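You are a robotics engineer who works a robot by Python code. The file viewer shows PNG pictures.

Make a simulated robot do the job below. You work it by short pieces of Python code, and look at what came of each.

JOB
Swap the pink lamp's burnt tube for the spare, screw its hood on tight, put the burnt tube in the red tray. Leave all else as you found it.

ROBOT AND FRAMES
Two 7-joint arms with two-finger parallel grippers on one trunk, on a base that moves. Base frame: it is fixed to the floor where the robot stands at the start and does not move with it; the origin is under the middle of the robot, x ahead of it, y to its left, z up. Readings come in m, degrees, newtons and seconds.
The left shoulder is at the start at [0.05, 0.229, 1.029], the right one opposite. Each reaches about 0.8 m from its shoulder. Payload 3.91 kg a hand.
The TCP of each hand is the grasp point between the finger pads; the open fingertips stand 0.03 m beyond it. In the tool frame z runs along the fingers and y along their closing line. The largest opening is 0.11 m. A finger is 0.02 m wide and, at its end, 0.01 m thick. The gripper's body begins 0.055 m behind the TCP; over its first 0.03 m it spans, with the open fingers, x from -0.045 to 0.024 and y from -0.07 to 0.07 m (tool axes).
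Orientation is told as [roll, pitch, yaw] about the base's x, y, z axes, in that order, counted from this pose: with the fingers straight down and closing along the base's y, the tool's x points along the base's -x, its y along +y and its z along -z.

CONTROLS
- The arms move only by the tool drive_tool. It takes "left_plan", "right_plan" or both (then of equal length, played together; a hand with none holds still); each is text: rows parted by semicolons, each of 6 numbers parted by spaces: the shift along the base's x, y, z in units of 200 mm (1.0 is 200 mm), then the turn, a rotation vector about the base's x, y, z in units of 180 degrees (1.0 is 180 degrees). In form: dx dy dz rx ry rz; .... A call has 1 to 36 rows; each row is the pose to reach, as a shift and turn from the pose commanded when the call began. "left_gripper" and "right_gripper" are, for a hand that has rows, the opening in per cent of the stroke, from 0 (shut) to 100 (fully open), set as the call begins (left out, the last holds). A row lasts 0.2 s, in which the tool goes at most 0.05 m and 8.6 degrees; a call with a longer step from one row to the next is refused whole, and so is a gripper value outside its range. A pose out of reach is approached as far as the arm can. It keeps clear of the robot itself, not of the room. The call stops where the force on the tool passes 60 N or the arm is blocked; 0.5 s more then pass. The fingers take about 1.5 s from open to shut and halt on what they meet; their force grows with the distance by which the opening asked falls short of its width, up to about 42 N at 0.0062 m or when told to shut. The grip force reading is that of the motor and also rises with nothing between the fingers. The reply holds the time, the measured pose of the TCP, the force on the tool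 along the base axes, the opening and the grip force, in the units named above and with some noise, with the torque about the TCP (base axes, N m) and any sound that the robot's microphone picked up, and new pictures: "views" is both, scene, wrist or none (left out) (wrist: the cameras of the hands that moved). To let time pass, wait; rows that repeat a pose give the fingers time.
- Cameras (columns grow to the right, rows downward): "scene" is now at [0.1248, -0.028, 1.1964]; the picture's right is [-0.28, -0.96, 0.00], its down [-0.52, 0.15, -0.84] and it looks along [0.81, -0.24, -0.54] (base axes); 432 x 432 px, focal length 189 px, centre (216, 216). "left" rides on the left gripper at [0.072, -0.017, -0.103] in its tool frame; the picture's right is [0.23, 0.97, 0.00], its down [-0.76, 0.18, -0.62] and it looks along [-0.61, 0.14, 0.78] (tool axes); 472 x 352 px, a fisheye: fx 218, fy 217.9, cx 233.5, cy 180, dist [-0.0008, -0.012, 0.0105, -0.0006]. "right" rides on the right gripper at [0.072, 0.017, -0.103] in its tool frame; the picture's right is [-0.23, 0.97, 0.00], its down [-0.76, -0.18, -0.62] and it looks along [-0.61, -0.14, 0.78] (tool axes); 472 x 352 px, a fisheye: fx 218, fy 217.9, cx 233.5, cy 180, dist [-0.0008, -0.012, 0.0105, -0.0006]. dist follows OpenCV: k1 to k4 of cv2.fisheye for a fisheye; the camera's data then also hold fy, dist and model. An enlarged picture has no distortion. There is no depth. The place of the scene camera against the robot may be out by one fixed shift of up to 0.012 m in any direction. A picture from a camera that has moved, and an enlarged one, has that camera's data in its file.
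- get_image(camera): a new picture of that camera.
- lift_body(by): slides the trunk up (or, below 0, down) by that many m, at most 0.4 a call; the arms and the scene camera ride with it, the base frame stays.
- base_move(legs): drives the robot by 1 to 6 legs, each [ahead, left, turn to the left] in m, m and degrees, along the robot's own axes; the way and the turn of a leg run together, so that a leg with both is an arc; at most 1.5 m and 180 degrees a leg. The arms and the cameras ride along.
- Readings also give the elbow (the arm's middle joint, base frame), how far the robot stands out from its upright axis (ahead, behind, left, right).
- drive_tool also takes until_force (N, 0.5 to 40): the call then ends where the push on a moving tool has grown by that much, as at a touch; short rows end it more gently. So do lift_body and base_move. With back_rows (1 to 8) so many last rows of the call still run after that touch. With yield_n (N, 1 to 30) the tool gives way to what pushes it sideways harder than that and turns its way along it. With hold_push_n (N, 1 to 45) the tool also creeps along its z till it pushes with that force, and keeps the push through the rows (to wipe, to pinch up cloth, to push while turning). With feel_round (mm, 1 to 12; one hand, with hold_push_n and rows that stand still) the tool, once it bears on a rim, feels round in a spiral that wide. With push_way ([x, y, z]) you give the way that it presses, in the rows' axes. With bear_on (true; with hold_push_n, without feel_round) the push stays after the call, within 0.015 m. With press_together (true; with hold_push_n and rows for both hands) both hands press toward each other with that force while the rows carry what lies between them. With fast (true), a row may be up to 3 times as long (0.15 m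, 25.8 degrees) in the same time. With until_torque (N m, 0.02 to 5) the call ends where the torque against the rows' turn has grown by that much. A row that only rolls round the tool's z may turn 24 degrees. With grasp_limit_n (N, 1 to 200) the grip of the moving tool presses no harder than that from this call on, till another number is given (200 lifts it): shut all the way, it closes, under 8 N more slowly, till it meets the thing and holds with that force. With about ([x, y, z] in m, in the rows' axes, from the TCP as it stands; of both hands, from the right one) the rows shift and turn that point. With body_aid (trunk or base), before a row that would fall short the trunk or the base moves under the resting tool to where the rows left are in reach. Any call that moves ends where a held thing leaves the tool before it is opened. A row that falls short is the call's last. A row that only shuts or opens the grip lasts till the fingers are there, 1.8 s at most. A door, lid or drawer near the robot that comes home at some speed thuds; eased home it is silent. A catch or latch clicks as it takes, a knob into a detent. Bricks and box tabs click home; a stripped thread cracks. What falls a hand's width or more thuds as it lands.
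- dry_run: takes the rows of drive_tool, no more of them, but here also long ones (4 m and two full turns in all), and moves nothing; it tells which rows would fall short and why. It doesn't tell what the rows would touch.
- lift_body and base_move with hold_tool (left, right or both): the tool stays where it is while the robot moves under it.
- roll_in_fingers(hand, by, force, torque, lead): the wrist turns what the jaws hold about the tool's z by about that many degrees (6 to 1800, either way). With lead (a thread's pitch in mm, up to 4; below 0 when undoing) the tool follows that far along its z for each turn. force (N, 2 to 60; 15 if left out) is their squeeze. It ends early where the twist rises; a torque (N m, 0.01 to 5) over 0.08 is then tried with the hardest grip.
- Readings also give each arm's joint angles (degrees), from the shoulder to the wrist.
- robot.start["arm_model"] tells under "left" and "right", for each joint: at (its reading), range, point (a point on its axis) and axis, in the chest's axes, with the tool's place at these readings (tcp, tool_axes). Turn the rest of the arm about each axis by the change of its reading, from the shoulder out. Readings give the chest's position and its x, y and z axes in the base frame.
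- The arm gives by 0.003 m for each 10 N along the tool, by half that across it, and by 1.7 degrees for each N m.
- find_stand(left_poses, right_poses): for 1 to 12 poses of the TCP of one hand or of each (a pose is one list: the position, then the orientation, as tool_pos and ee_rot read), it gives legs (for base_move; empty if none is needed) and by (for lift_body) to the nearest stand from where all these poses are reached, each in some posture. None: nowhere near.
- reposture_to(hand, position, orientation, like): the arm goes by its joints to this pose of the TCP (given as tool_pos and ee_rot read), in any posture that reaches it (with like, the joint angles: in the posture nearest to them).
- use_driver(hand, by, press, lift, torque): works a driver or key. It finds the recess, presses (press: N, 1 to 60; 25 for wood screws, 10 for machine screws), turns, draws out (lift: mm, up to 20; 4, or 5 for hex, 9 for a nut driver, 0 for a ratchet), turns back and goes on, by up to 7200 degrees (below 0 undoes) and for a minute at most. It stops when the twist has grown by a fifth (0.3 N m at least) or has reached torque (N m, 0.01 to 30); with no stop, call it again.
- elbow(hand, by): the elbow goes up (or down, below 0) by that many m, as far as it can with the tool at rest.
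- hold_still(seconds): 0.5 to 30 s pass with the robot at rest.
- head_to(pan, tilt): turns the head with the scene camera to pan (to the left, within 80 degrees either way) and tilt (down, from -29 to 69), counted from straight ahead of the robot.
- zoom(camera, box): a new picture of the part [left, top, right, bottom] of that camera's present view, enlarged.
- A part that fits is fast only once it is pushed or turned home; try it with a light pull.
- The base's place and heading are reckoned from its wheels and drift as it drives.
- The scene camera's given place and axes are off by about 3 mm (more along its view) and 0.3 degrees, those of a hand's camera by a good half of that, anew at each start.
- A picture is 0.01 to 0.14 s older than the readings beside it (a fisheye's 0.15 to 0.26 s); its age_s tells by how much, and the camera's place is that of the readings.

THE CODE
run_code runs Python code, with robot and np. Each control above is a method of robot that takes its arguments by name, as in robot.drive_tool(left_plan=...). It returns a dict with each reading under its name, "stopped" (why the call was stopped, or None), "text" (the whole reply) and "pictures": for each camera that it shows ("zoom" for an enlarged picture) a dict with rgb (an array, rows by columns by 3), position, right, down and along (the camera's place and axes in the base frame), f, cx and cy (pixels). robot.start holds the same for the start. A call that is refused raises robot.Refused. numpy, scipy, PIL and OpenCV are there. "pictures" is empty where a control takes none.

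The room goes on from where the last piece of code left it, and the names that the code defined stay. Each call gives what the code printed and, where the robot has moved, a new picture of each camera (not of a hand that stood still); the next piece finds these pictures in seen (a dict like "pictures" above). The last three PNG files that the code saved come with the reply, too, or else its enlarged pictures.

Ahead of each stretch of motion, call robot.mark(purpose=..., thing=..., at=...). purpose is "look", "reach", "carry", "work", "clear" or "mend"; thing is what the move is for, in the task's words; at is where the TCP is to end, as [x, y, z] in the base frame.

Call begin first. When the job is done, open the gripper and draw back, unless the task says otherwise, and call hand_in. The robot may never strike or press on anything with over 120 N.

Request:
begin()

```text
The code runs in /workdir/runs/start0.
time: 0.0
left_tool_pos: [0.4427, -0.024, 1.04]
left_ee_rot: [0.0, 0.0, 0.0]
left_ft_force: [0.6, 0.4, -0.2]
left_ft_torque: [-0.02, -0.01, 0.02]
left_opening: 0.1098
left_grip_force: 0.0
left_joint angles: [102.0, 4.0, -67.7, 75.2, 96.5, -115.2, 75.0]
left_elbow: [0.3543, 0.23, 1.102]
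right_tool_pos: [0.3066, -0.371, 1.1015]
right_ee_rot: [-0.1, 0.0, 0.1]
right_ft_force: [0.3, 0.2, -0.4]
right_ft_torque: [0.0, -0.01, -0.01]
right_opening: 0.1099
right_grip_force: 0.1
right_joint angles: [1.2, 115.8, 33.1, 107.4, -52.7, 110.8, -148.0]
right_elbow: [0.0632, -0.5039, 1.1747]
trunk travel left (down, up): [-0.249, 0.254]
robot x, y, heading: [-0.0023, -0.0037, 0.2]
stands out: [0.486, 0.295, 0.3, 0.575]
chest position: [-0.0001, -0.0001, 1.0288]
chest axes: [[1.0, 0.0, 0.0], [0.0, 1.0, 0.0], [0.0, 0.0, 1.0]]
head pan, tilt: [-16.3, 32.5]
at 0 s; pictures: scene, right, left
```

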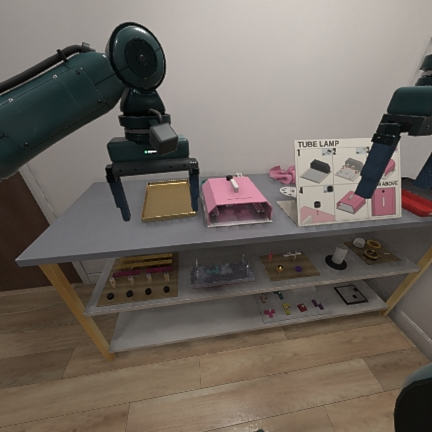

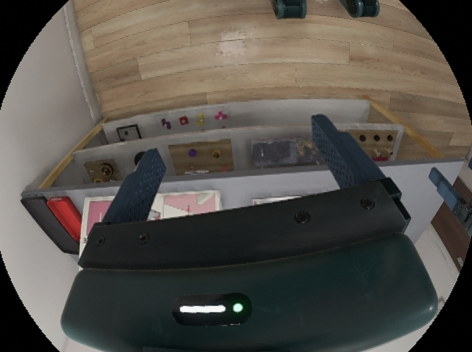

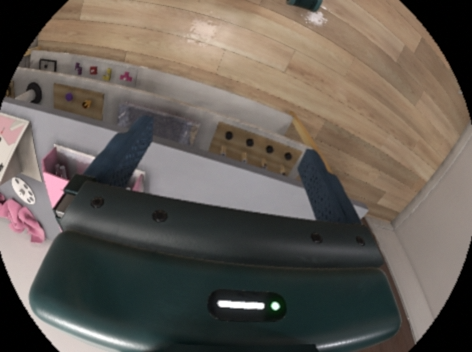

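```python
from PIL import Image
import cv2
def save(p,name): Image.fromarray(p['rgb']).save(name)
print(robot.start.keys())
for i,b in enumerate([[290,132,410,232],[190,160,290,240],[255,150,432,240]]):
    r=robot.zoom(camera='scene',box=b); p=r['pictures']['zoom']; print(p['rgb'].shape,{k:v for k,v in p.items() if k!='rgb'}); save(p,f'z{i}.png')
print(robot.start['arm_model'])
```

```text
dict_keys(['stopped', 'text', 'time', 'left_tool_pos', 'left_ee_rot', 'left_ft_force', 'left_ft_torque', 'left_opening', 'left_grip_force', 'left_joint angles', 'left_elbow', 'right_tool_pos', 'right_ee_rot', 'right_ft_force', 'right_ft_torque', 'right_opening', 'right_grip_force', 'right_joint angles', 'right_elbow', 'trunk travel left (down, up)', 'robot x, y, heading', 'stands out', 'chest position', 'chest axes', 'head pan, tilt', 'pictures', 'arm_model'])
(432, 432, 3) {'position': array([ 0.1248, -0.028 ,  1.1964]), 'right': array([-0.2808, -0.9598,  0.    ]), 'down': array([-0.5152,  0.1508, -0.8437]), 'along': array([ 0.8097, -0.2369, -0.5369]), 'f': 679.9, 'cx': -266.4, 'cy': 338.4, 'age_s': 0.039}
(432, 432, 3) {'position': array([ 0.1248, -0.028 ,  1.1964]), 'right': array([-0.2808, -0.9598,  0.    ]), 'down': array([-0.5152,  0.1508, -0.8437]), 'along': array([ 0.8097, -0.2369, -0.5369]), 'f': 815.9, 'cx': 112.3, 'cy': 285.1, 'age_s': 0.039}
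(432, 432, 3) {'position': array([ 0.1248, -0.028 ,  1.1964]), 'right': array([-0.2808, -0.9598,  0.    ]), 'down': array([-0.5152,  0.1508, -0.8437]), 'along': array([ 0.8097, -0.2369, -0.5369]), 'f': 461.0, 'cx': -95.2, 'cy': 267.3, 'age_s': 0.039}
{'left': {'at': [101.97, 4.03, -67.67, 75.23, 96.47, -115.17, 75.01], 'range': [[-66.0, 170.0], [-23.0, 147.0], [-147.0, 147.0], [2.0, 144.0], [-164.0, 164.0], [-115.0, 115.0], [-172.0, 172.0]], 'point': [[0.05, 0.1646, 0.0], [0.05, 0.229, 0.0], [0.1408, 0.2355, 0.0192], [0.3522, 0.2323, 0.0718], [0.3936, 0.1545, 0.1147], [0.4414, -0.0239, 0.2014], [0.4414, -0.0239, 0.1464]], 'axis': [[0.0, -1.0, 0.0], [-0.2074, 0.0, 0.9783], [-0.9758, -0.0703, -0.2069], [0.218, -0.3791, -0.8993], [-0.234, 0.8743, -0.4252], [-0.966, -0.2585, 0.0001], [0.0001, 0.0, 1.0]], 'slides': [False, False, False, False, False, False, False], 'tcp': [0.4413, -0.0239, 0.0114], 'tool_axes': [[-1.0, 0.0001, 0.0001], [0.0001, 1.0, 0.0], [-0.0001, 0.0, -1.0]]}, 'right': {'at': [1.17, 115.78, 33.13, 107.41, -52.65, 110.83, -147.99], 'range': [[-66.0, 170.0], [-23.0, 147.0], [-147.0, 147.0], [2.0, 144.0], [-164.0, 164.0], [-115.0, 115.0], [-172.0, 172.0]], 'point': [[0.05, -0.1646, 0.0], [0.05, -0.229, 0.0], [0.0492, -0.3127, 0.0404], [0.0638, -0.5034, 0.145], [0.1446, -0.4715, 0.1905], [0.3062, -0.3703, 0.263], [0.3062, -0.3703, 0.208]], 'axis': [[0.0, -1.0, 0.0], [-0.9998, 0.0, -0.0204], [-0.0089, -0.9005, 0.4348], [-0.5619, 0.3642, 0.7427], [0.7919, 0.4963, 0.3557], [-0.5309, 0.8474, -0.0004], [0.0003, -0.0003, -1.0]], 'slides': [False, False, False, False, False, False, False], 'tcp': [0.3062, -0.3703, 0.073], 'tool_axes': [[-1.0, -0.001, -0.0003], [-0.001, 1.0, -0.0003], [0.0003, -0.0003, -1.0]]}}
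at 0 s; pictures: z0.png, z1.png, z2.png
```

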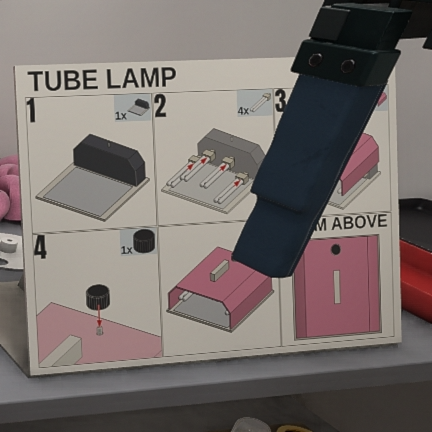

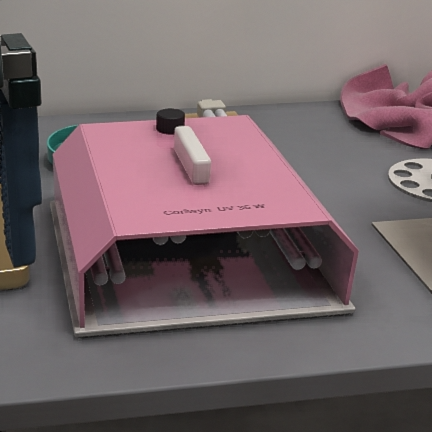

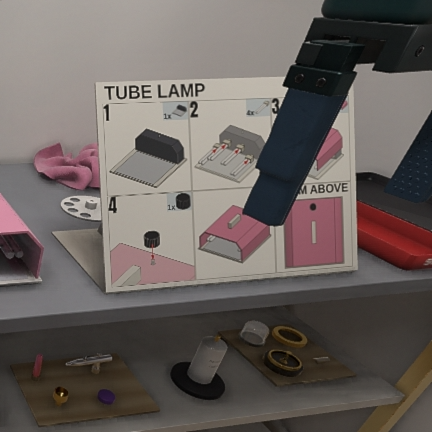

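```python
def Z(cam,b,name,scale=2):
    r=robot.zoom(camera=cam,box=b); p=r['pictures']['zoom']
    im=Image.fromarray(p['rgb']); im=im.resize((im.width*scale,im.height*scale),Image.LANCZOS); im.save(name); return p
Z('scene',[330,150,385,205],'z0.png')
Z('scene',[195,165,280,235],'z1.png')
Z('scene',[130,160,230,240],'z2.png')
```

```text
at 0 s; pictures: z0.png, z1.png, z2.png
```

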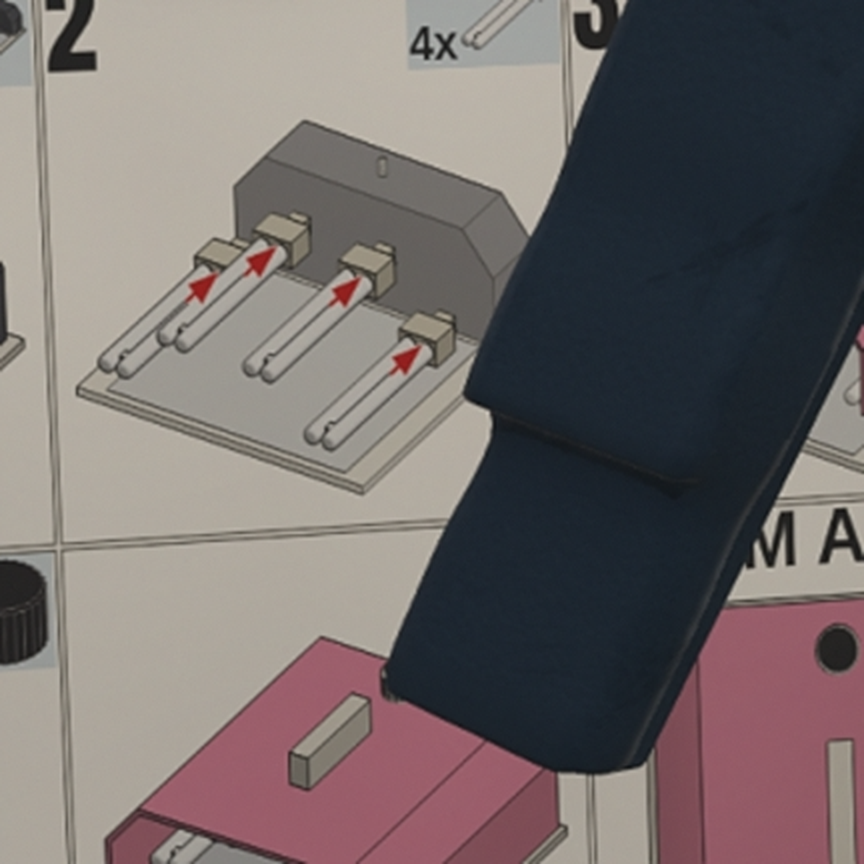

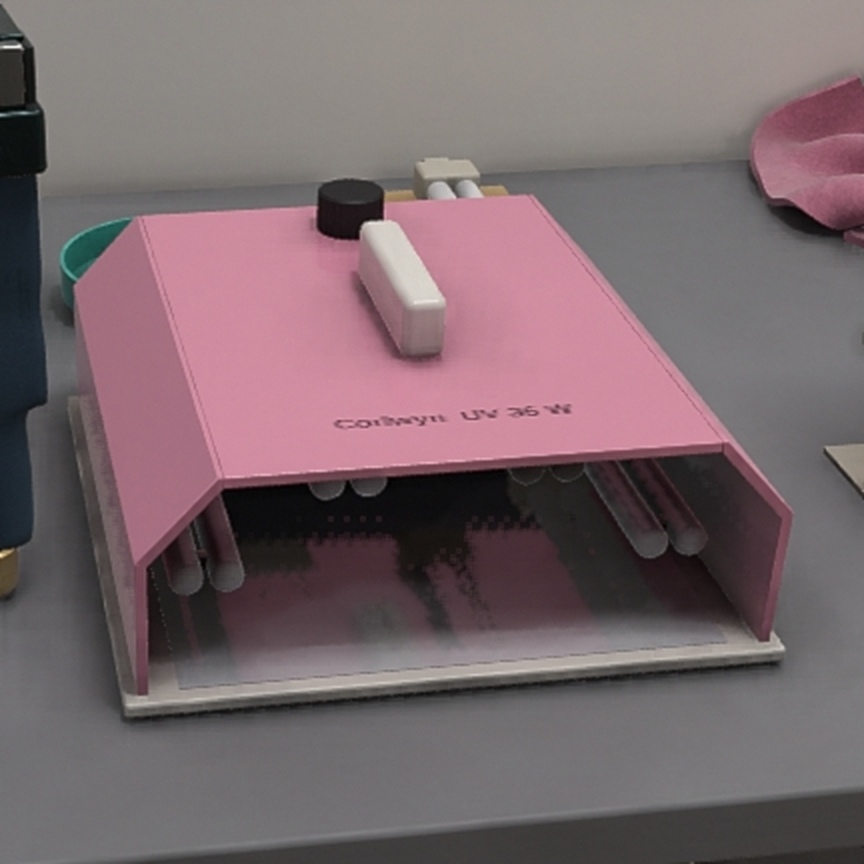

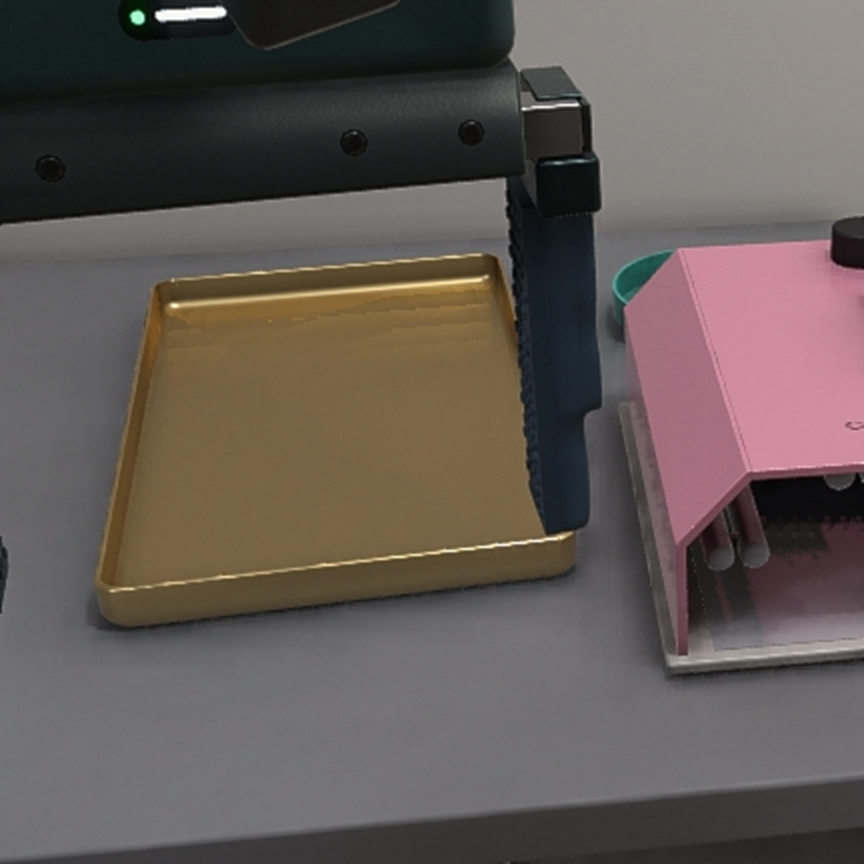

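```python
for c in ['scene','left','right']:
    p=robot.start['pictures'][c]; print(c,{k:v for k,v in p.items() if k!='rgb'})
def ray(p,u,v,s=1):
    # s: scale at which the picture was displayed
    if s!=1: u=(u+0.5)/s-0.5; v=(v+0.5)/s-0.5
    if p.get('dist') is not None and p.get('model'):
        K=np.array([[p['f'],0,p['cx']],[0,p.get('fy',p['f']),p['cy']],[0,0,1]],float)
        x,y=(u-p['cx'])/K[0,0],(v-p['cy'])/K[1,1]
        td=np.hypot(x,y); k=p['dist']; t=td
        for _ in range(20):
            t=t-(t*(1+k[0]*t**2+k[1]*t**4+k[2]*t**6+k[3]*t**8)-td)/(1+3*k[0]*t**2+5*k[1]*t**4+7*k[2]*t**6+9*k[3]*t**8)
        d=np.array([x/max(td,1e-9)*np.sin(t),y/max(td,1e-9)*np.sin(t),np.cos(t)])
    else:
        d=np.array([(u-p['cx'])/p['f'],(v-p['cy'])/p['f'],1.])
    w=d[0]*np.array(p['right'])+d[1]*np.array(p['down'])+d[2]*np.array(p['along'])
    return np.array(p['position'],float),w/np.linalg.norm(w)
def onz(p,u,v,z,s=1):
    o,d=ray(p,u,v,s); return o+d*(z-o[2])/d[2]
def tri(*rays):
    A=np.zeros((3,3));b=np.zeros(3)
    for o,d in rays:
        M=np.eye(3)-np.outer(d,d);A+=M;b+=M@o
    X=np.linalg.solve(A,b)
    return X,[round(float(np.linalg.norm(np.cross(X-o,d))),4) for o,d in rays]
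def proj(p,X,s=1):
    q=np.array(X,float)-np.array(p['position']); x,y,z=q@np.array(p['right']),q@np.array(p['down']),q@np.array(p['along'])
    if p.get('dist') is not None and p.get('model'):
        r=np.hypot(x,y); t=np.arctan2(r,z); k=p['dist']; td=t*(1+k[0]*t**2+k[1]*t**4+k[2]*t**6+k[3]*t**8)
        u,v=p['cx']+p['f']*td*x/r,p['cy']+p.get('fy',p['f'])*td*y/r
    else: u,v=p['cx']+p['f']*x/z,p['cy']+p['f']*y/z
    return np.array([(u+.5)*s-.5,(v+.5)*s-.5])
np.set_printoptions(precision=4,suppress=True)
zs=Z('scene',[195,165,280,235],'z1.png')
zl=Z('left',[0,110,150,260],'z0.png')
zr=Z('right',[10,150,160,300],'z2.png')
print({k:v for k,v in zl.items() if k!='rgb'})
```

```text
scene {'position': array([ 0.1248, -0.028 ,  1.1964]), 'right': array([-0.2808, -0.9598,  0.    ]), 'down': array([-0.5152,  0.1508, -0.8437]), 'along': array([ 0.8097, -0.2369, -0.5369]), 'f': 188.9, 'cx': 216.0, 'cy': 216.0, 'age_s': 0.039}
left {'position': array([ 0.3684, -0.0408,  1.145 ]), 'right': array([-2.273e-01,  9.739e-01,  2.000e-04]), 'down': array([0.7625, 0.1778, 0.6221]), 'along': array([ 0.6058,  0.1416, -0.7829]), 'f': 218.0, 'cx': 233.5, 'cy': 180.0, 'fy': 217.9, 'dist': array([-0.0008, -0.012 ,  0.0105, -0.0006]), 'model': 'fisheye', 'age_s': 0.185}
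right {'position': array([ 0.2337, -0.3529,  1.2046]), 'right': array([2.261e-01, 9.741e-01, 1.000e-04]), 'down': array([ 0.7623, -0.1771,  0.6226]), 'along': array([ 0.6065, -0.1407, -0.7825]), 'f': 218.0, 'cx': 233.5, 'cy': 180.0, 'fy': 217.9, 'dist': array([-0.0008, -0.012 ,  0.0105, -0.0006]), 'model': 'fisheye', 'age_s': 0.251}
{'position': array([ 0.3684, -0.0408,  1.145 ]), 'right': array([-0.2273,  0.9739,  0.0002]), 'down': array([0.7625, 0.1778, 0.6221]), 'along': array([ 0.6058,  0.1416, -0.7829]), 'f': 172.5, 'cx': 369.7, 'cy': 102.0, 'age_s': 0.185}
at 0 s; pictures: z1.png, z0.png, z2.png
```

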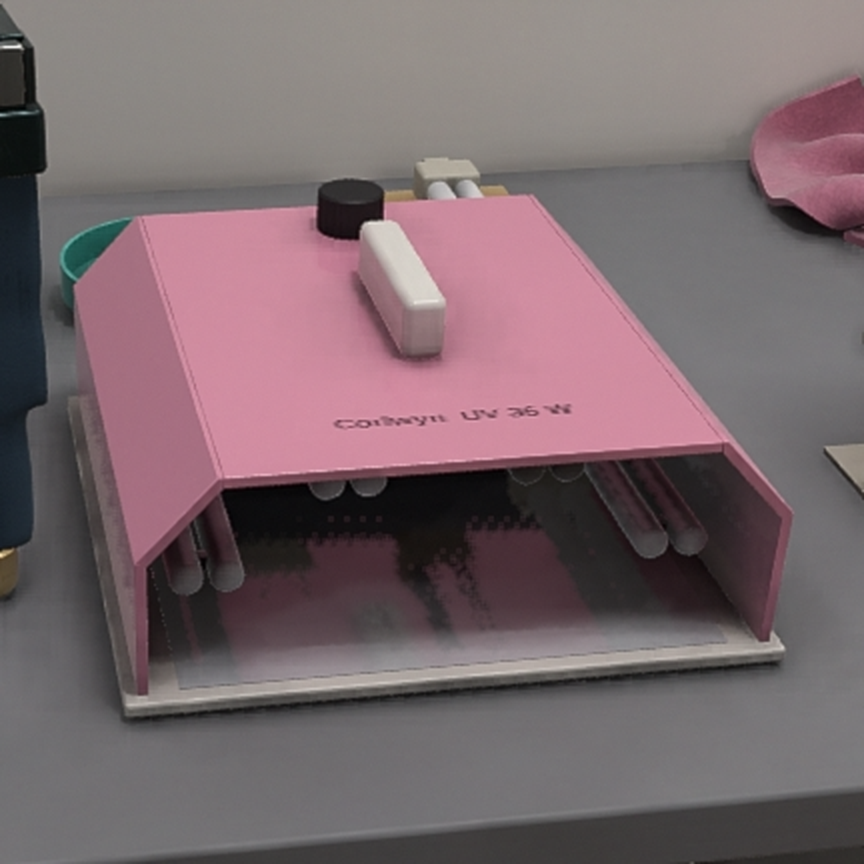

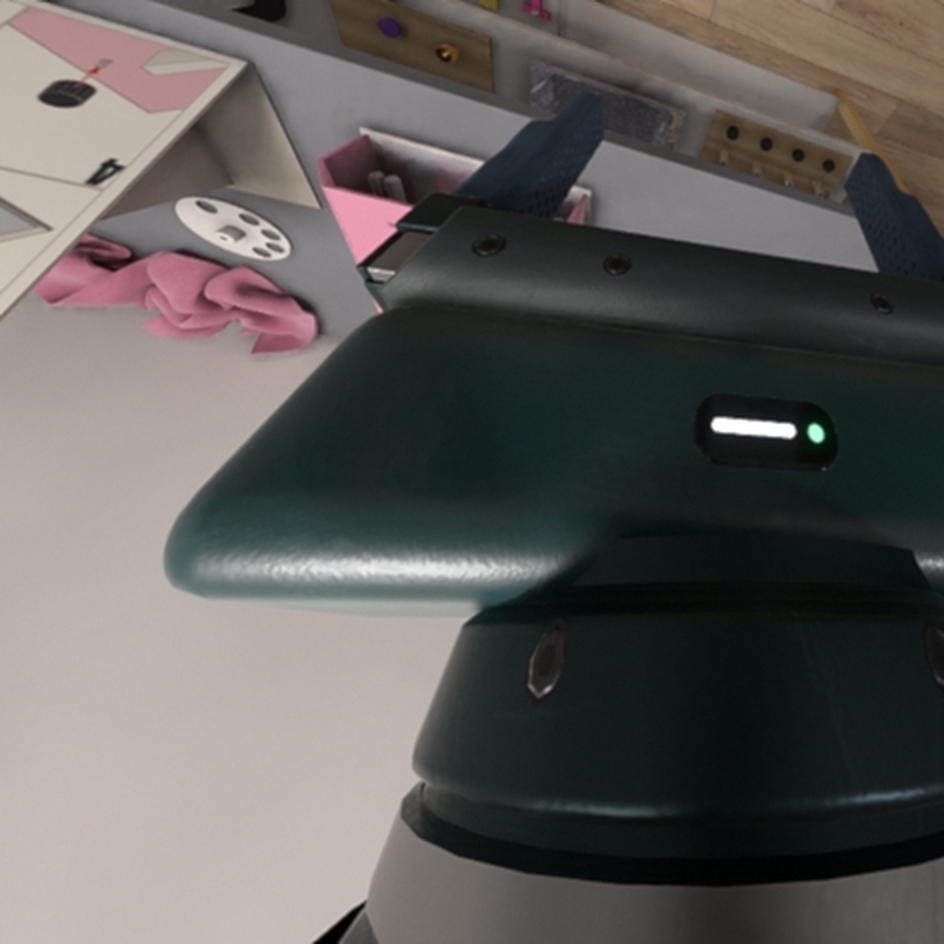

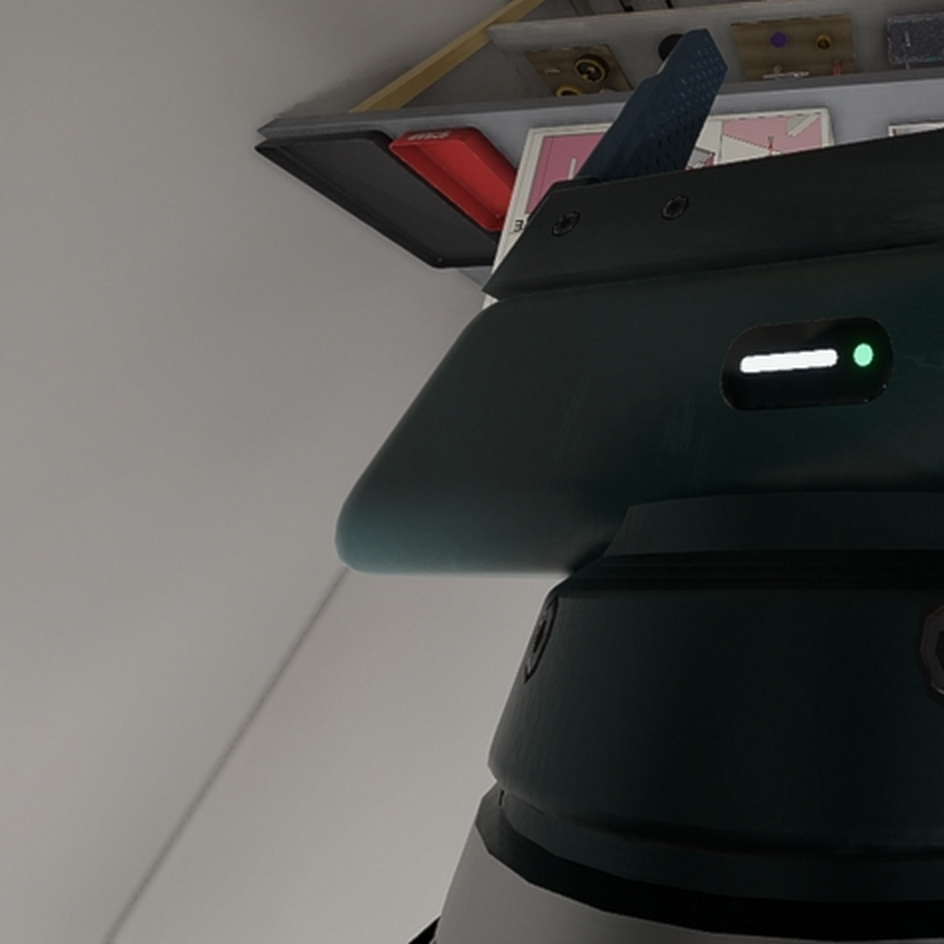

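```python
print(tri(ray(zs,785,650,2),ray(zl,361,129,2),ray(zr,889,125,2)))
print(tri(ray(zs,793,512,2),ray(zl,318,160,2)))
print(tri(ray(zs,726,445,2),ray(zl,322,187,2)))
print(tri(ray(zs,826,449,2),ray(zl,321,208,2)))
```

```text
(array([ 0.6188, -0.3919,  0.806 ]), [0.0034, 0.004, 0.0039])
(array([ 0.6178, -0.3806,  0.8685]), [0.0023, 0.0023])
(array([ 0.6187, -0.351 ,  0.8995]), [0.0034, 0.0034])
(array([ 0.7487, -0.4844,  0.8104]), [0.0025, 0.0025])
at 0 s; pictures: none, as the robot has not moved
```

```python
S=robot.start['pictures']['scene']
zt=0.80
for n,(u,v) in dict(tFL=(17,259),tFR=(431,222),tBL=(94,182),tB=(270,173),trayFL=(142,222),trayFR=(196,216),trayBL=(147,186),trayBR=(188,183),cardL=(298,226),cardR=(401,219),red=(420,216),redb=(403,207)).items(): print(n,onz(S,u,v,zt))
print('lamp')
for n,(u,v,z) in dict(bFL=(124,712,.806),bFR=(785,650,.806),bBL=(68,399,.806),tFL=(220,482,.9),tFR=(726,445,.9),tBL=(140,217,.9),tBR=(532,195,.9),nut=(350,190,.917),hB=(380,226,.92),hF=(424,298,.92),spare=(447,165,.84),dish=(62,262,.82)).items(): print(n,onz(zs,u,v,z,2))
for n,(u,v,z) in dict(rFR=(389,147,.83),rFL=(475,128,.83),rBR=(497,232,.83),tFR=(258,132,.8)).items(): print(n,onz(zr,u,v,z,2))
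```

```text
tFL [0.6622 0.4117 0.8   ]
tFR [ 0.4579 -0.9594  0.8   ]
tBL [1.2406 0.3383 0.8   ]
tB [ 1.0981 -0.6552  0.8   ]
trayFL [0.76   0.0732 0.8   ]
trayFR [ 0.7446 -0.1279  0.8   ]
trayBL [1.1028 0.0603 0.8   ]
trayBR [ 1.0828 -0.1511  0.8   ]
cardL [ 0.575 -0.468  0.8  ]
cardR [ 0.5041 -0.874   0.8   ]
red [ 0.4987 -0.9682  0.8   ]
redb [ 0.5687 -0.9811  0.8   ]
lamp
bFL [ 0.6501 -0.1493  0.806 ]
bFR [ 0.6199 -0.3885  0.806 ]
bBL [ 0.8902 -0.1834  0.806 ]
tFL [ 0.6353 -0.1794  0.9   ]
tFR [ 0.6126 -0.3457  0.9   ]
tBL [ 0.8619 -0.2116  0.9   ]
tBR [ 0.8394 -0.3788  0.9   ]
nut [ 0.8243 -0.2902  0.917 ]
hB [ 0.7772 -0.2854  0.92  ]
hF [ 0.7089 -0.2765  0.92  ]
spare [ 1.0376 -0.4247  0.84  ]
dish [ 1.0128 -0.2084  0.82  ]
rFR [ 0.4777 -1.0575  0.83  ]
rFL [ 0.4741 -0.9153  0.83  ]
rBR [ 0.6851 -1.0733  0.83  ]
tFR [ 0.4304 -1.266   0.8   ]
at 0 s; pictures: none, as the robot has not moved
```

```python
th=np.radians(-7.9); U=np.array([np.cos(th),np.sin(th),0]); V=np.array([-np.sin(th),np.cos(th),0]); W=np.array([0,0,1.])
def uv(X): return np.array([X@U,X@V,X[2]])
def xy(u,v,z): return u*U+v*V+z*W
R0=robot.start['pictures']['right'];L0=robot.start['pictures']['left']
for z in (0.03,0.1):
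    print(onz(R0,290,18,z),onz(R0,363,17,z),onz(L0,305,9,z))
print('leg',uv(onz(S,110,361,0)),uv(onz(S,386,316,0)))
for z in (0.1,0.2,0.3): print('lowshelf',z,uv(onz(S,110,351,z)),uv(onz(S,386,306,z)))
for z in (0.4,0.5,0.55): print('midshelf',z,uv(onz(S,86,312,z)),uv(onz(S,418,268,z)))
Z('right',[240,0,400,100],'z0.png')
Z('scene',[0,200,240,400],'z1.png')
Z('scene',[225,168,250,190],'z2.png')
print(robot.find_stand(right_poses=[list(xy(1.086,-0.278,0.85))+[0,0,-8]]))
print(robot.find_stand(right_poses=[list(xy(1.086,-0.278,0.85))+[0,-30,-8]]))
```

```text
[ 0.196  -0.0529  0.03  ] [0.1996 0.3781 0.03  ] [0.1357 0.2564 0.03  ]
[ 0.1982 -0.0708  0.1   ] [0.2016 0.3345 0.1   ] [0.1503 0.2377 0.1   ]
leg [0.6416 0.4864 0.    ] [ 0.6406 -1.193   0.    ]
lowshelf 0.1 [0.6441 0.4587 0.1   ] [ 0.6529 -1.1506  0.1   ]
lowshelf 0.2 [0.597  0.4159 0.2   ] [ 0.605  -1.0466  0.2   ]
lowshelf 0.3 [0.5499 0.3731 0.3   ] [ 0.5571 -0.9427  0.3   ]
midshelf 0.4 [0.6762 0.4821 0.4   ] [ 0.6783 -1.2113  0.4   ]
midshelf 0.5 [0.6073 0.4202 0.5   ] [ 0.6092 -1.0605  0.5   ]
midshelf 0.55 [0.5728 0.3893 0.55  ] [ 0.5746 -0.9851  0.55  ]
{'stopped': None, 'text': 'legs: [[0.3, -0.225, 0.0], [0.0, 0.0, 60.0]]\nby: 0.0', 'legs': [[0.3, -0.225, 0.0], [0.0, 0.0, 60.0]], 'by': 0.0, 'pictures': {}}
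{'stopped': None, 'text': 'legs: [[0.3, -0.225, 0.0], [0.0, 0.0, 30.0]]\nby: 0.0', 'legs': [[0.3, -0.225, 0.0], [0.0, 0.0, 30.0]], 'by': 0.0, 'pictures': {}}
at 0 s; pictures: scene, z0.png, z1.png, z2.png
```

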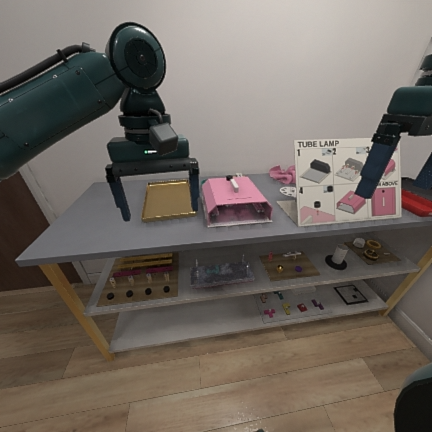

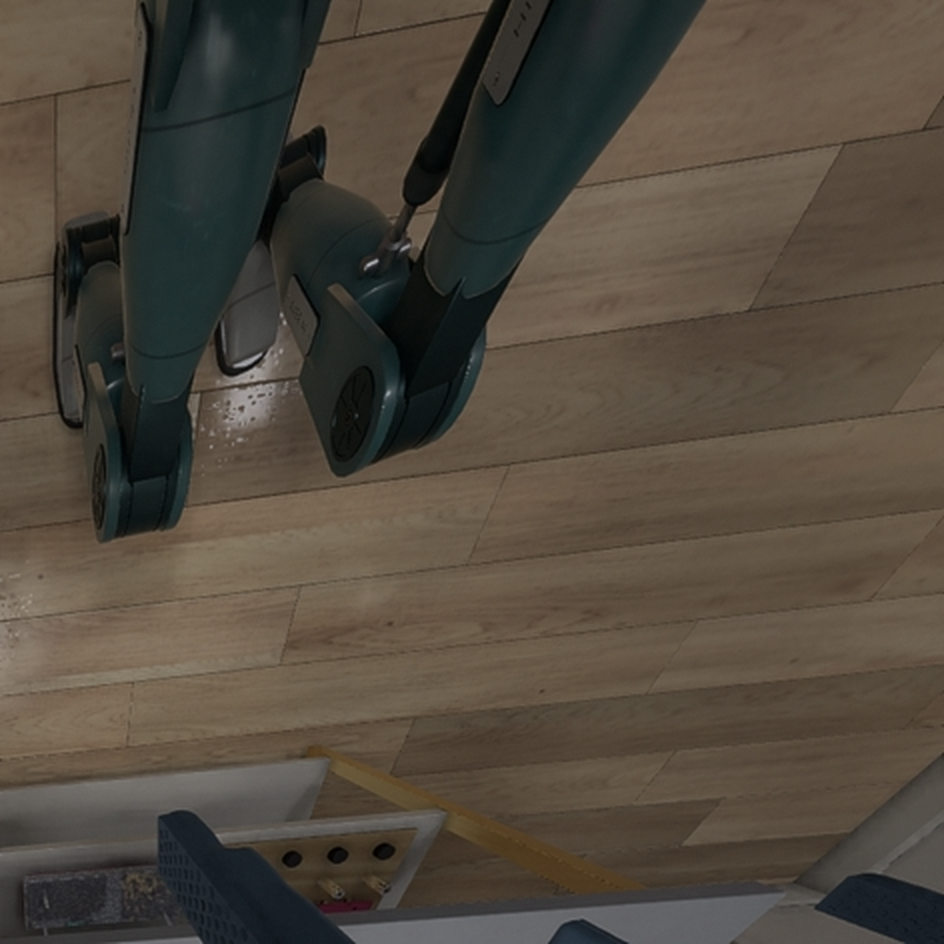

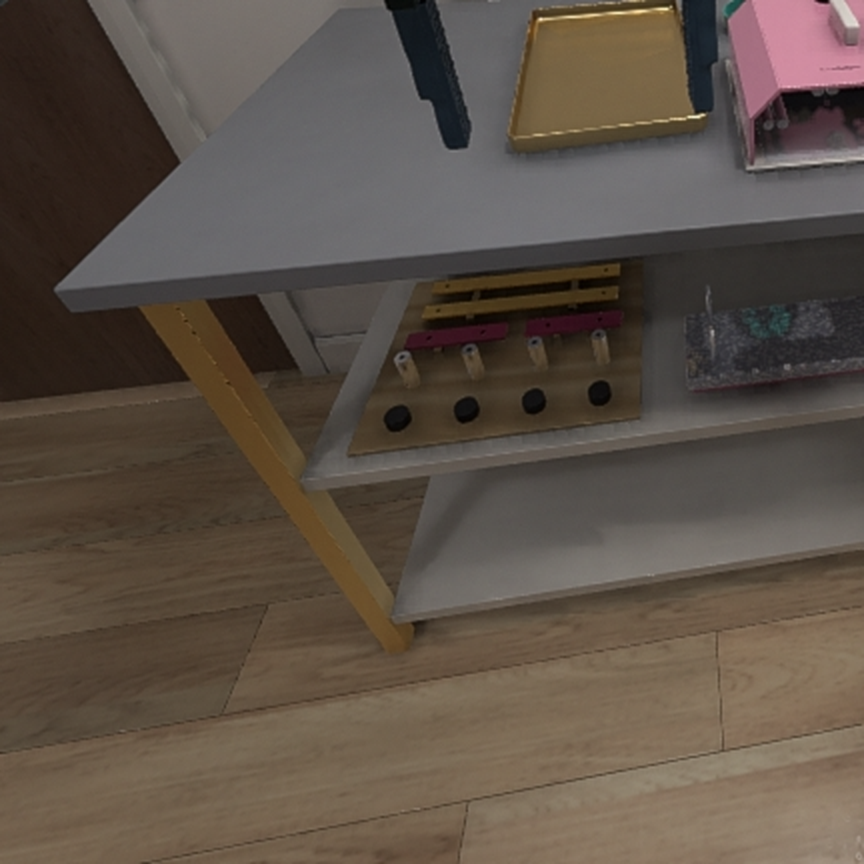

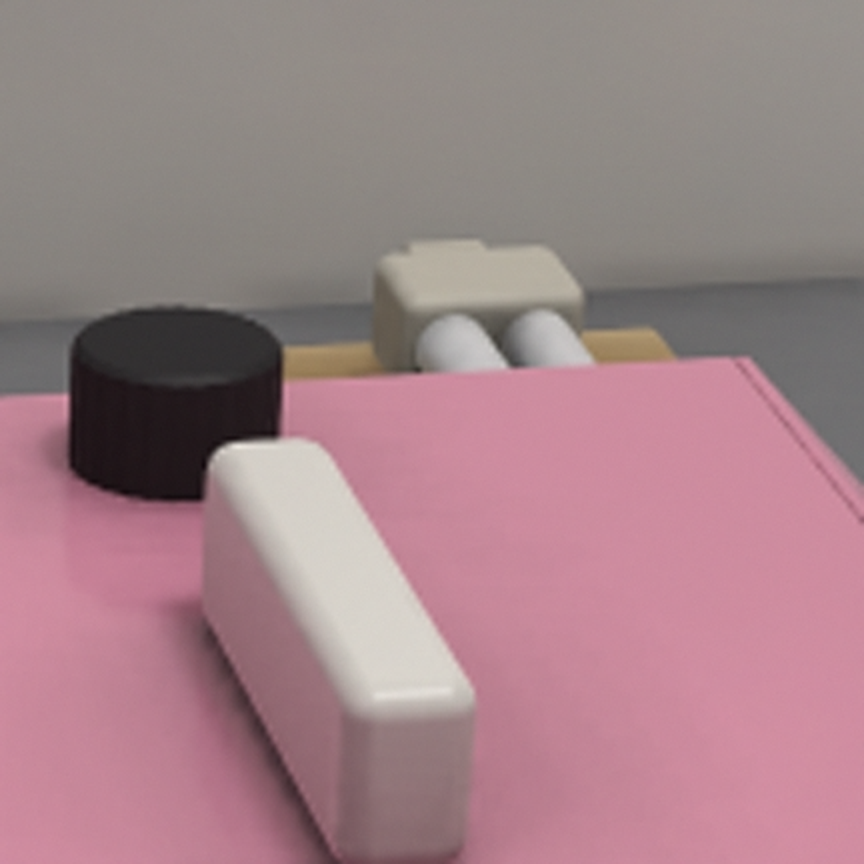

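```python
print('knee',tri(ray(R0,363,17),ray(L0,305,9)))
def onplane(p,u,v,n,c,s=1):
    o,d=ray(p,u,v,s); return o+d*(c-o@n)/(d@n)
cl=uv(onz(S,298,226,0.8)); print(cl, uv(onplane(S,294,140,V,cl[1])))
cr=uv(onz(S,401,219,0.8)); print(cr, uv(onplane(S,400,138,V,cr[1])))
from scipy.spatial.transform import Rotation as Rot
from scipy.optimize import least_squares
AM=robot.start['arm_model']
def fk(hand,q):
    m=AM[hand]; R=np.eye(3); t=np.zeros(3); pts=[]
    for i in range(7):
        p=np.array(m['point'][i]); a=np.array(m['axis'][i]); a=a/np.linalg.norm(a)
        pts.append(R@p+t)
        Ri=Rot.from_rotvec(a*np.radians(q[i]-m['at'][i])).as_matrix()
        t=R@(p-Ri@p)+t; R=R@Ri
    return R@np.array(m['tcp'])+t, R@np.array(m['tool_axes']).T, np.array(pts)
Rbase=np.diag([-1.,1,-1])
def Rof(rpy): return Rot.from_euler('xyz',rpy,degrees=True).as_matrix()@Rbase
def rpyof(R): return Rot.from_matrix(R@Rbase.T).as_euler('xyz',degrees=True)
for h in ('left','right'):
    P=np.array(AM[h]['point']); print(np.linalg.norm(P[3]-P[1]),np.linalg.norm(P[5]-P[3]))
    for e in (2,20,40,60,90,144):
        q=list(AM[h]['at']); q[3]=e; _,_,pts=fk(h,q); print(e,round(np.linalg.norm(pts[5]-pts[1]),3),end='; ')
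    print()
```

```text
knee (array([0.2087, 0.1638, 0.3753]), [0.001, 0.001])
[ 0.6339 -0.3845  0.8   ] [ 0.7831 -0.3845  1.0654]
[ 0.6194 -0.7964  0.8   ] [ 0.7673 -0.7964  1.0641]
0.3106299567008952 0.300651359551225
2 0.611; 20 0.608; 40 0.587; 60 0.548; 90 0.46; 144 0.227; 
0.3106618740688982 0.30066155391070537
2 0.611; 20 0.608; 40 0.587; 60 0.548; 90 0.46; 144 0.227;
at 0 s; pictures: none, as the robot has not moved
```

```python
zs0b=Z('scene',[225,168,250,190],'t.png')
robot.mark(purpose='reach',thing="the pink lamp's hood nut",at=[0.824,-0.290,0.94])
r=robot.lift_body(by=0.15); print(r['text'])
zs1=Z('scene',[190,185,280,275],'z1.png')
zs1b=Z('scene',[220,195,260,235],'z2.png')
import os; os.remove('t.png')
```

```text
time: 2.4
left_tool_pos: [0.4415, -0.0235, 1.1893]
left_ee_rot: [0.0, 0.0, 0.0]
left_ft_force: [0.1, -0.1, 0.2]
left_ft_torque: [-0.01, 0.01, -0.01]
left_opening: 0.1098
left_grip_force: 0.0
left_joint angles: [102.1, 4.1, -67.9, 75.2, 96.7, -115.0, 74.9]
left_elbow: [0.3518, 0.2333, 1.2486]
right_tool_pos: [0.3066, -0.3709, 1.251]
right_ee_rot: [-0.1, 0.0, 0.1]
right_ft_force: [0.4, 0.3, -0.1]
right_ft_torque: [-0.02, -0.03, -0.01]
right_opening: 0.1099
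right_grip_force: 0.1
right_joint angles: [1.2, 115.8, 33.1, 107.3, -52.6, 110.8, -148.1]
right_elbow: [0.0618, -0.5043, 1.3211]
trunk travel left (down, up): [-0.399, 0.104]
robot x, y, heading: [-0.0023, -0.0037, 0.2]
stands out: [0.487, 0.295, 0.3, 0.575]
chest position: [0.0001, -0.0006, 1.1781]
chest axes: [[1.0, 0.0, -0.0001], [0.0, 1.0, 0.0], [0.0001, 0.0, 1.0]]
head pan, tilt: [-16.3, 32.5]
at 2 s; pictures: scene, right, left, z1.png, z2.png
```

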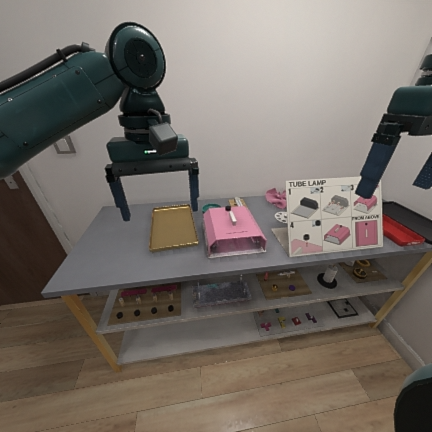

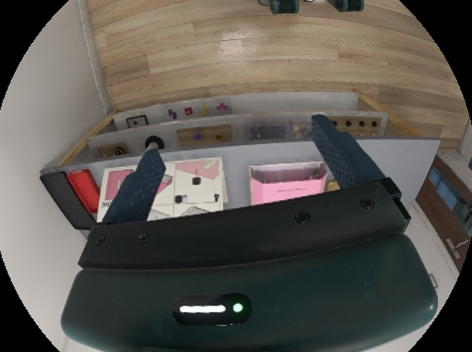

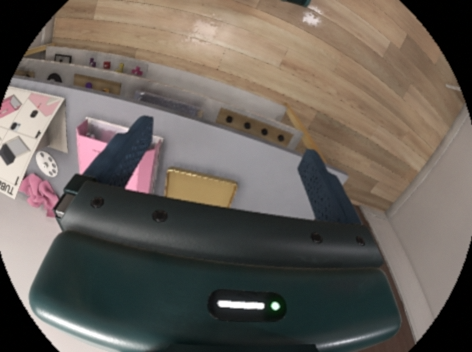

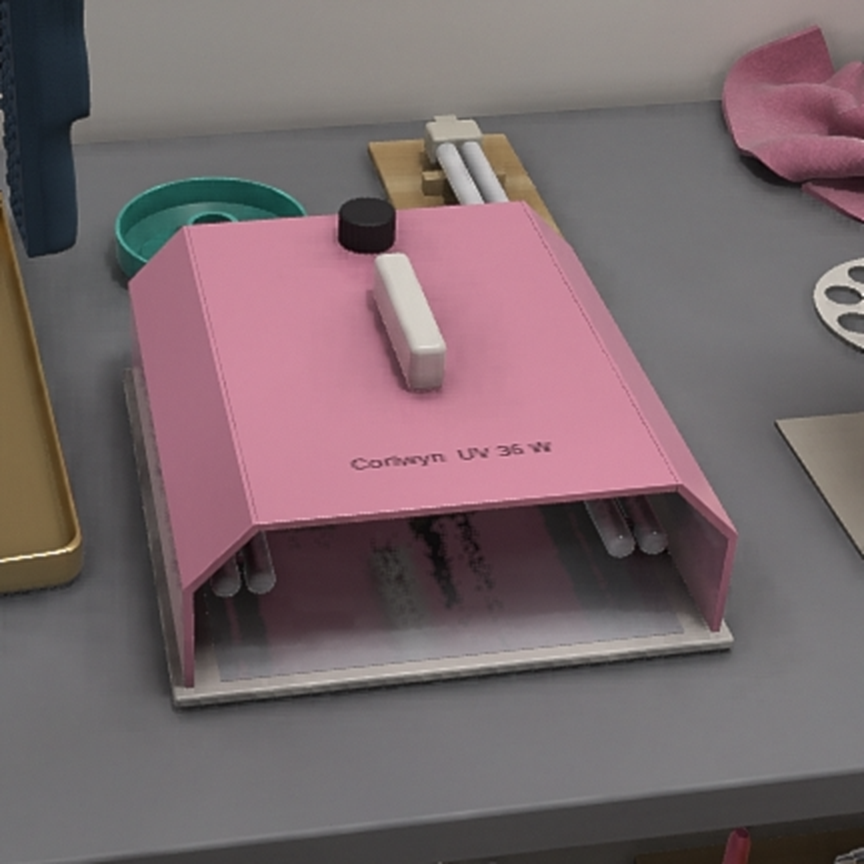

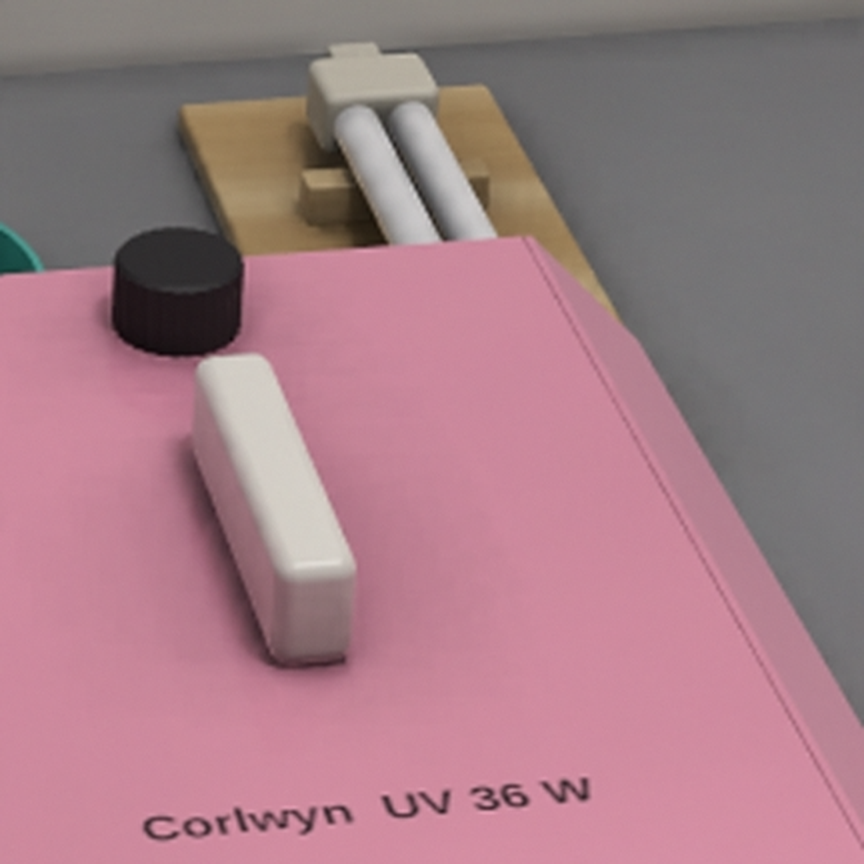

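```python
def T(*a):
    X,e=tri(*a); return uv(X),e
print('spare key',T(ray(zs0b,447,243,2),ray(zs1b,354,46,2)))
print('board BR',T(ray(zs0b,652,329,2),ray(zs1b,485,86,2)))
print('nut top',T(ray(zs0b,176,345,2),ray(zs1b,178,259,2)))
print('hood BR',T(ray(zs0b,750,358,2),ray(zs1b,534,236,2)))
print('bFL',T(ray(zs,124,712,2),ray(zs1,175,701,2)))
print('bFR',T(ray(zs,785,650,2),ray(zs1,734,639,2)))
print('tFL',T(ray(zs,220,482,2),ray(zs1,252,526,2)))
print('tFR',T(ray(zs,726,445,2),ray(zs1,682,485,2)))
print('knee',tri(ray(seen['right'],350,11),ray(seen['left'],301,6)))
Z('scene',[280,170,390,265],'z0.png')
Z('scene',[370,190,432,260],'z1.png')
Z('right',[250,0,380,60],'z2.png')
```

```text
spare key (array([ 1.1143, -0.2799,  0.8334]), [0.0001, 0.0001])
board BR (array([ 1.1304, -0.3233,  0.8094]), [0.0, 0.0])
nut top (array([ 0.874 , -0.1784,  0.9097]), [0.0001, 0.0001])
hood BR (array([ 0.9016, -0.2664,  0.8927]), [0.0, 0.0])
bFL (array([ 0.6694, -0.0591,  0.8024]), [0.0001, 0.0001])
bFR (array([ 0.6668, -0.2994,  0.8064]), [0.0, 0.0])
tFL (array([ 0.6703, -0.0922,  0.8908]), [0.0006, 0.0006])
tFR (array([ 0.6709, -0.2662,  0.8906]), [0.0002, 0.0002])
knee (array([0.1767, 0.1824, 0.3849]), [0.0024, 0.0024])
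at 2 s; pictures: z0.png, z1.png, z2.png
```

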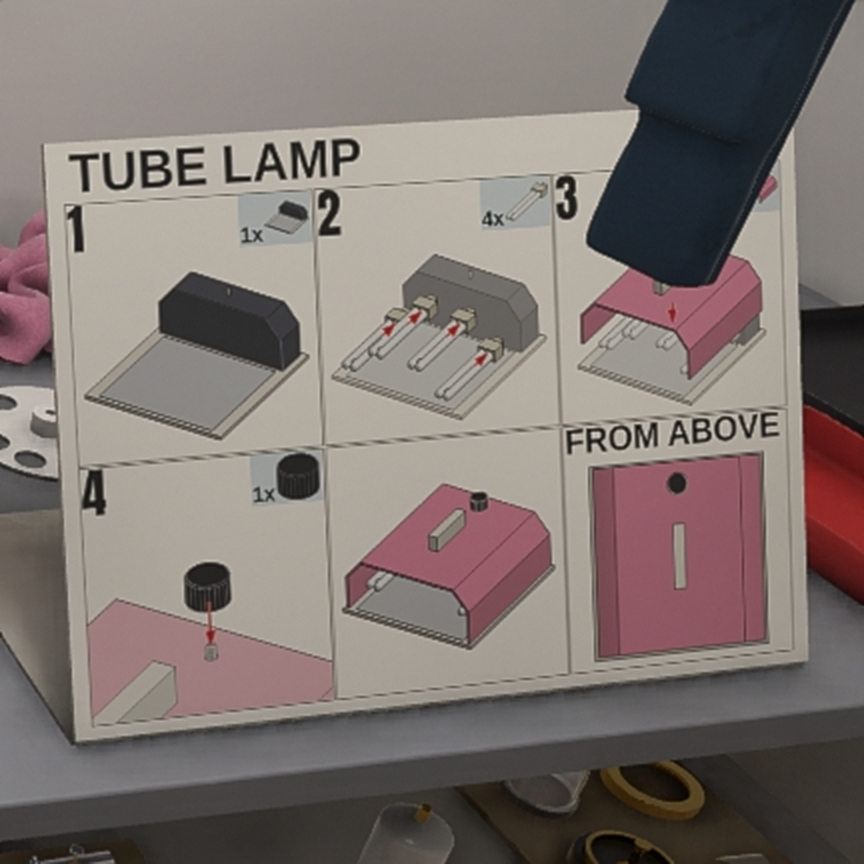

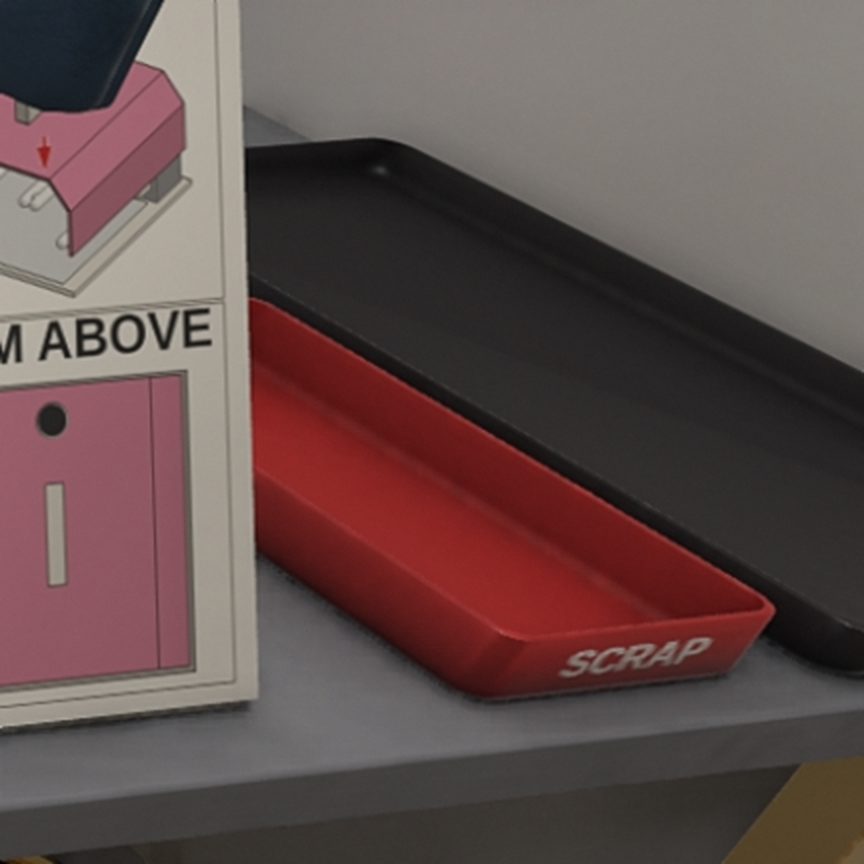

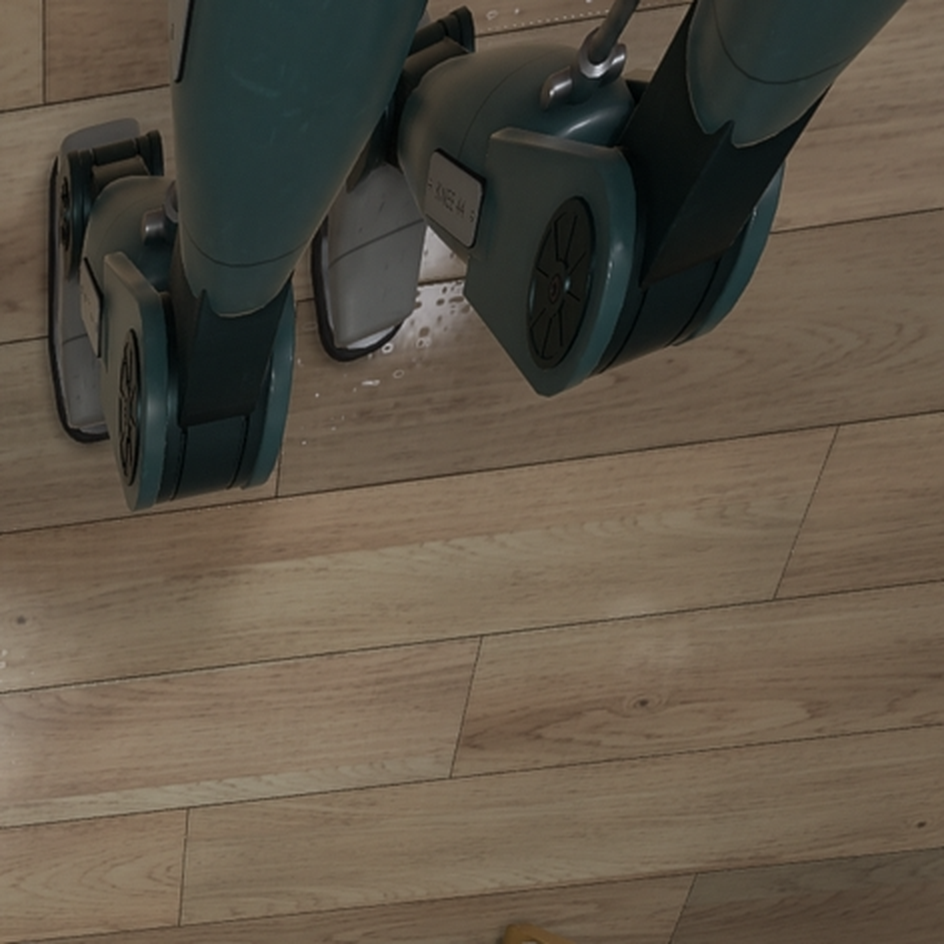

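```python
S1=seen['scene']
print(T(ray(S,85,313),ray(S1,97,331)))
print(T(ray(S,16,260),ray(S1,42,293)))
print(T(ray(S,110,351),ray(S1,117,364)))
print(T(ray(S,418,268),ray(S1,404,288)))
print(T(ray(S1,42,293),ray(seen['right'],439,140),ray(seen['left'],349,176)))
for px in [(42,293),(150,280),(300,263),(425,249)]: print(uv(onz(S1,*px,0.80)))
Z('left',[200,0,400,30],'z0.png')
Z('right',[200,0,400,30],'z1.png')
```

```text
(array([0.6609, 0.474 , 0.4165]), [0.0003, 0.0003])
(array([0.59  , 0.4931, 0.8045]), [0.0001, 0.0001])
(array([0.6545, 0.4718, 0.0745]), [0.0027, 0.0027])
(array([ 0.628 , -1.1104,  0.4682]), [0.0037, 0.0037])
(array([0.6019, 0.5057, 0.783 ]), [0.0061, 0.0037, 0.0025])
[0.5938 0.4973 0.8   ]
[0.5955 0.1545 0.8   ]
[ 0.5932 -0.4078  0.8   ]
[ 0.59   -0.9706  0.8   ]
at 2 s; pictures: z0.png, z1.png
```

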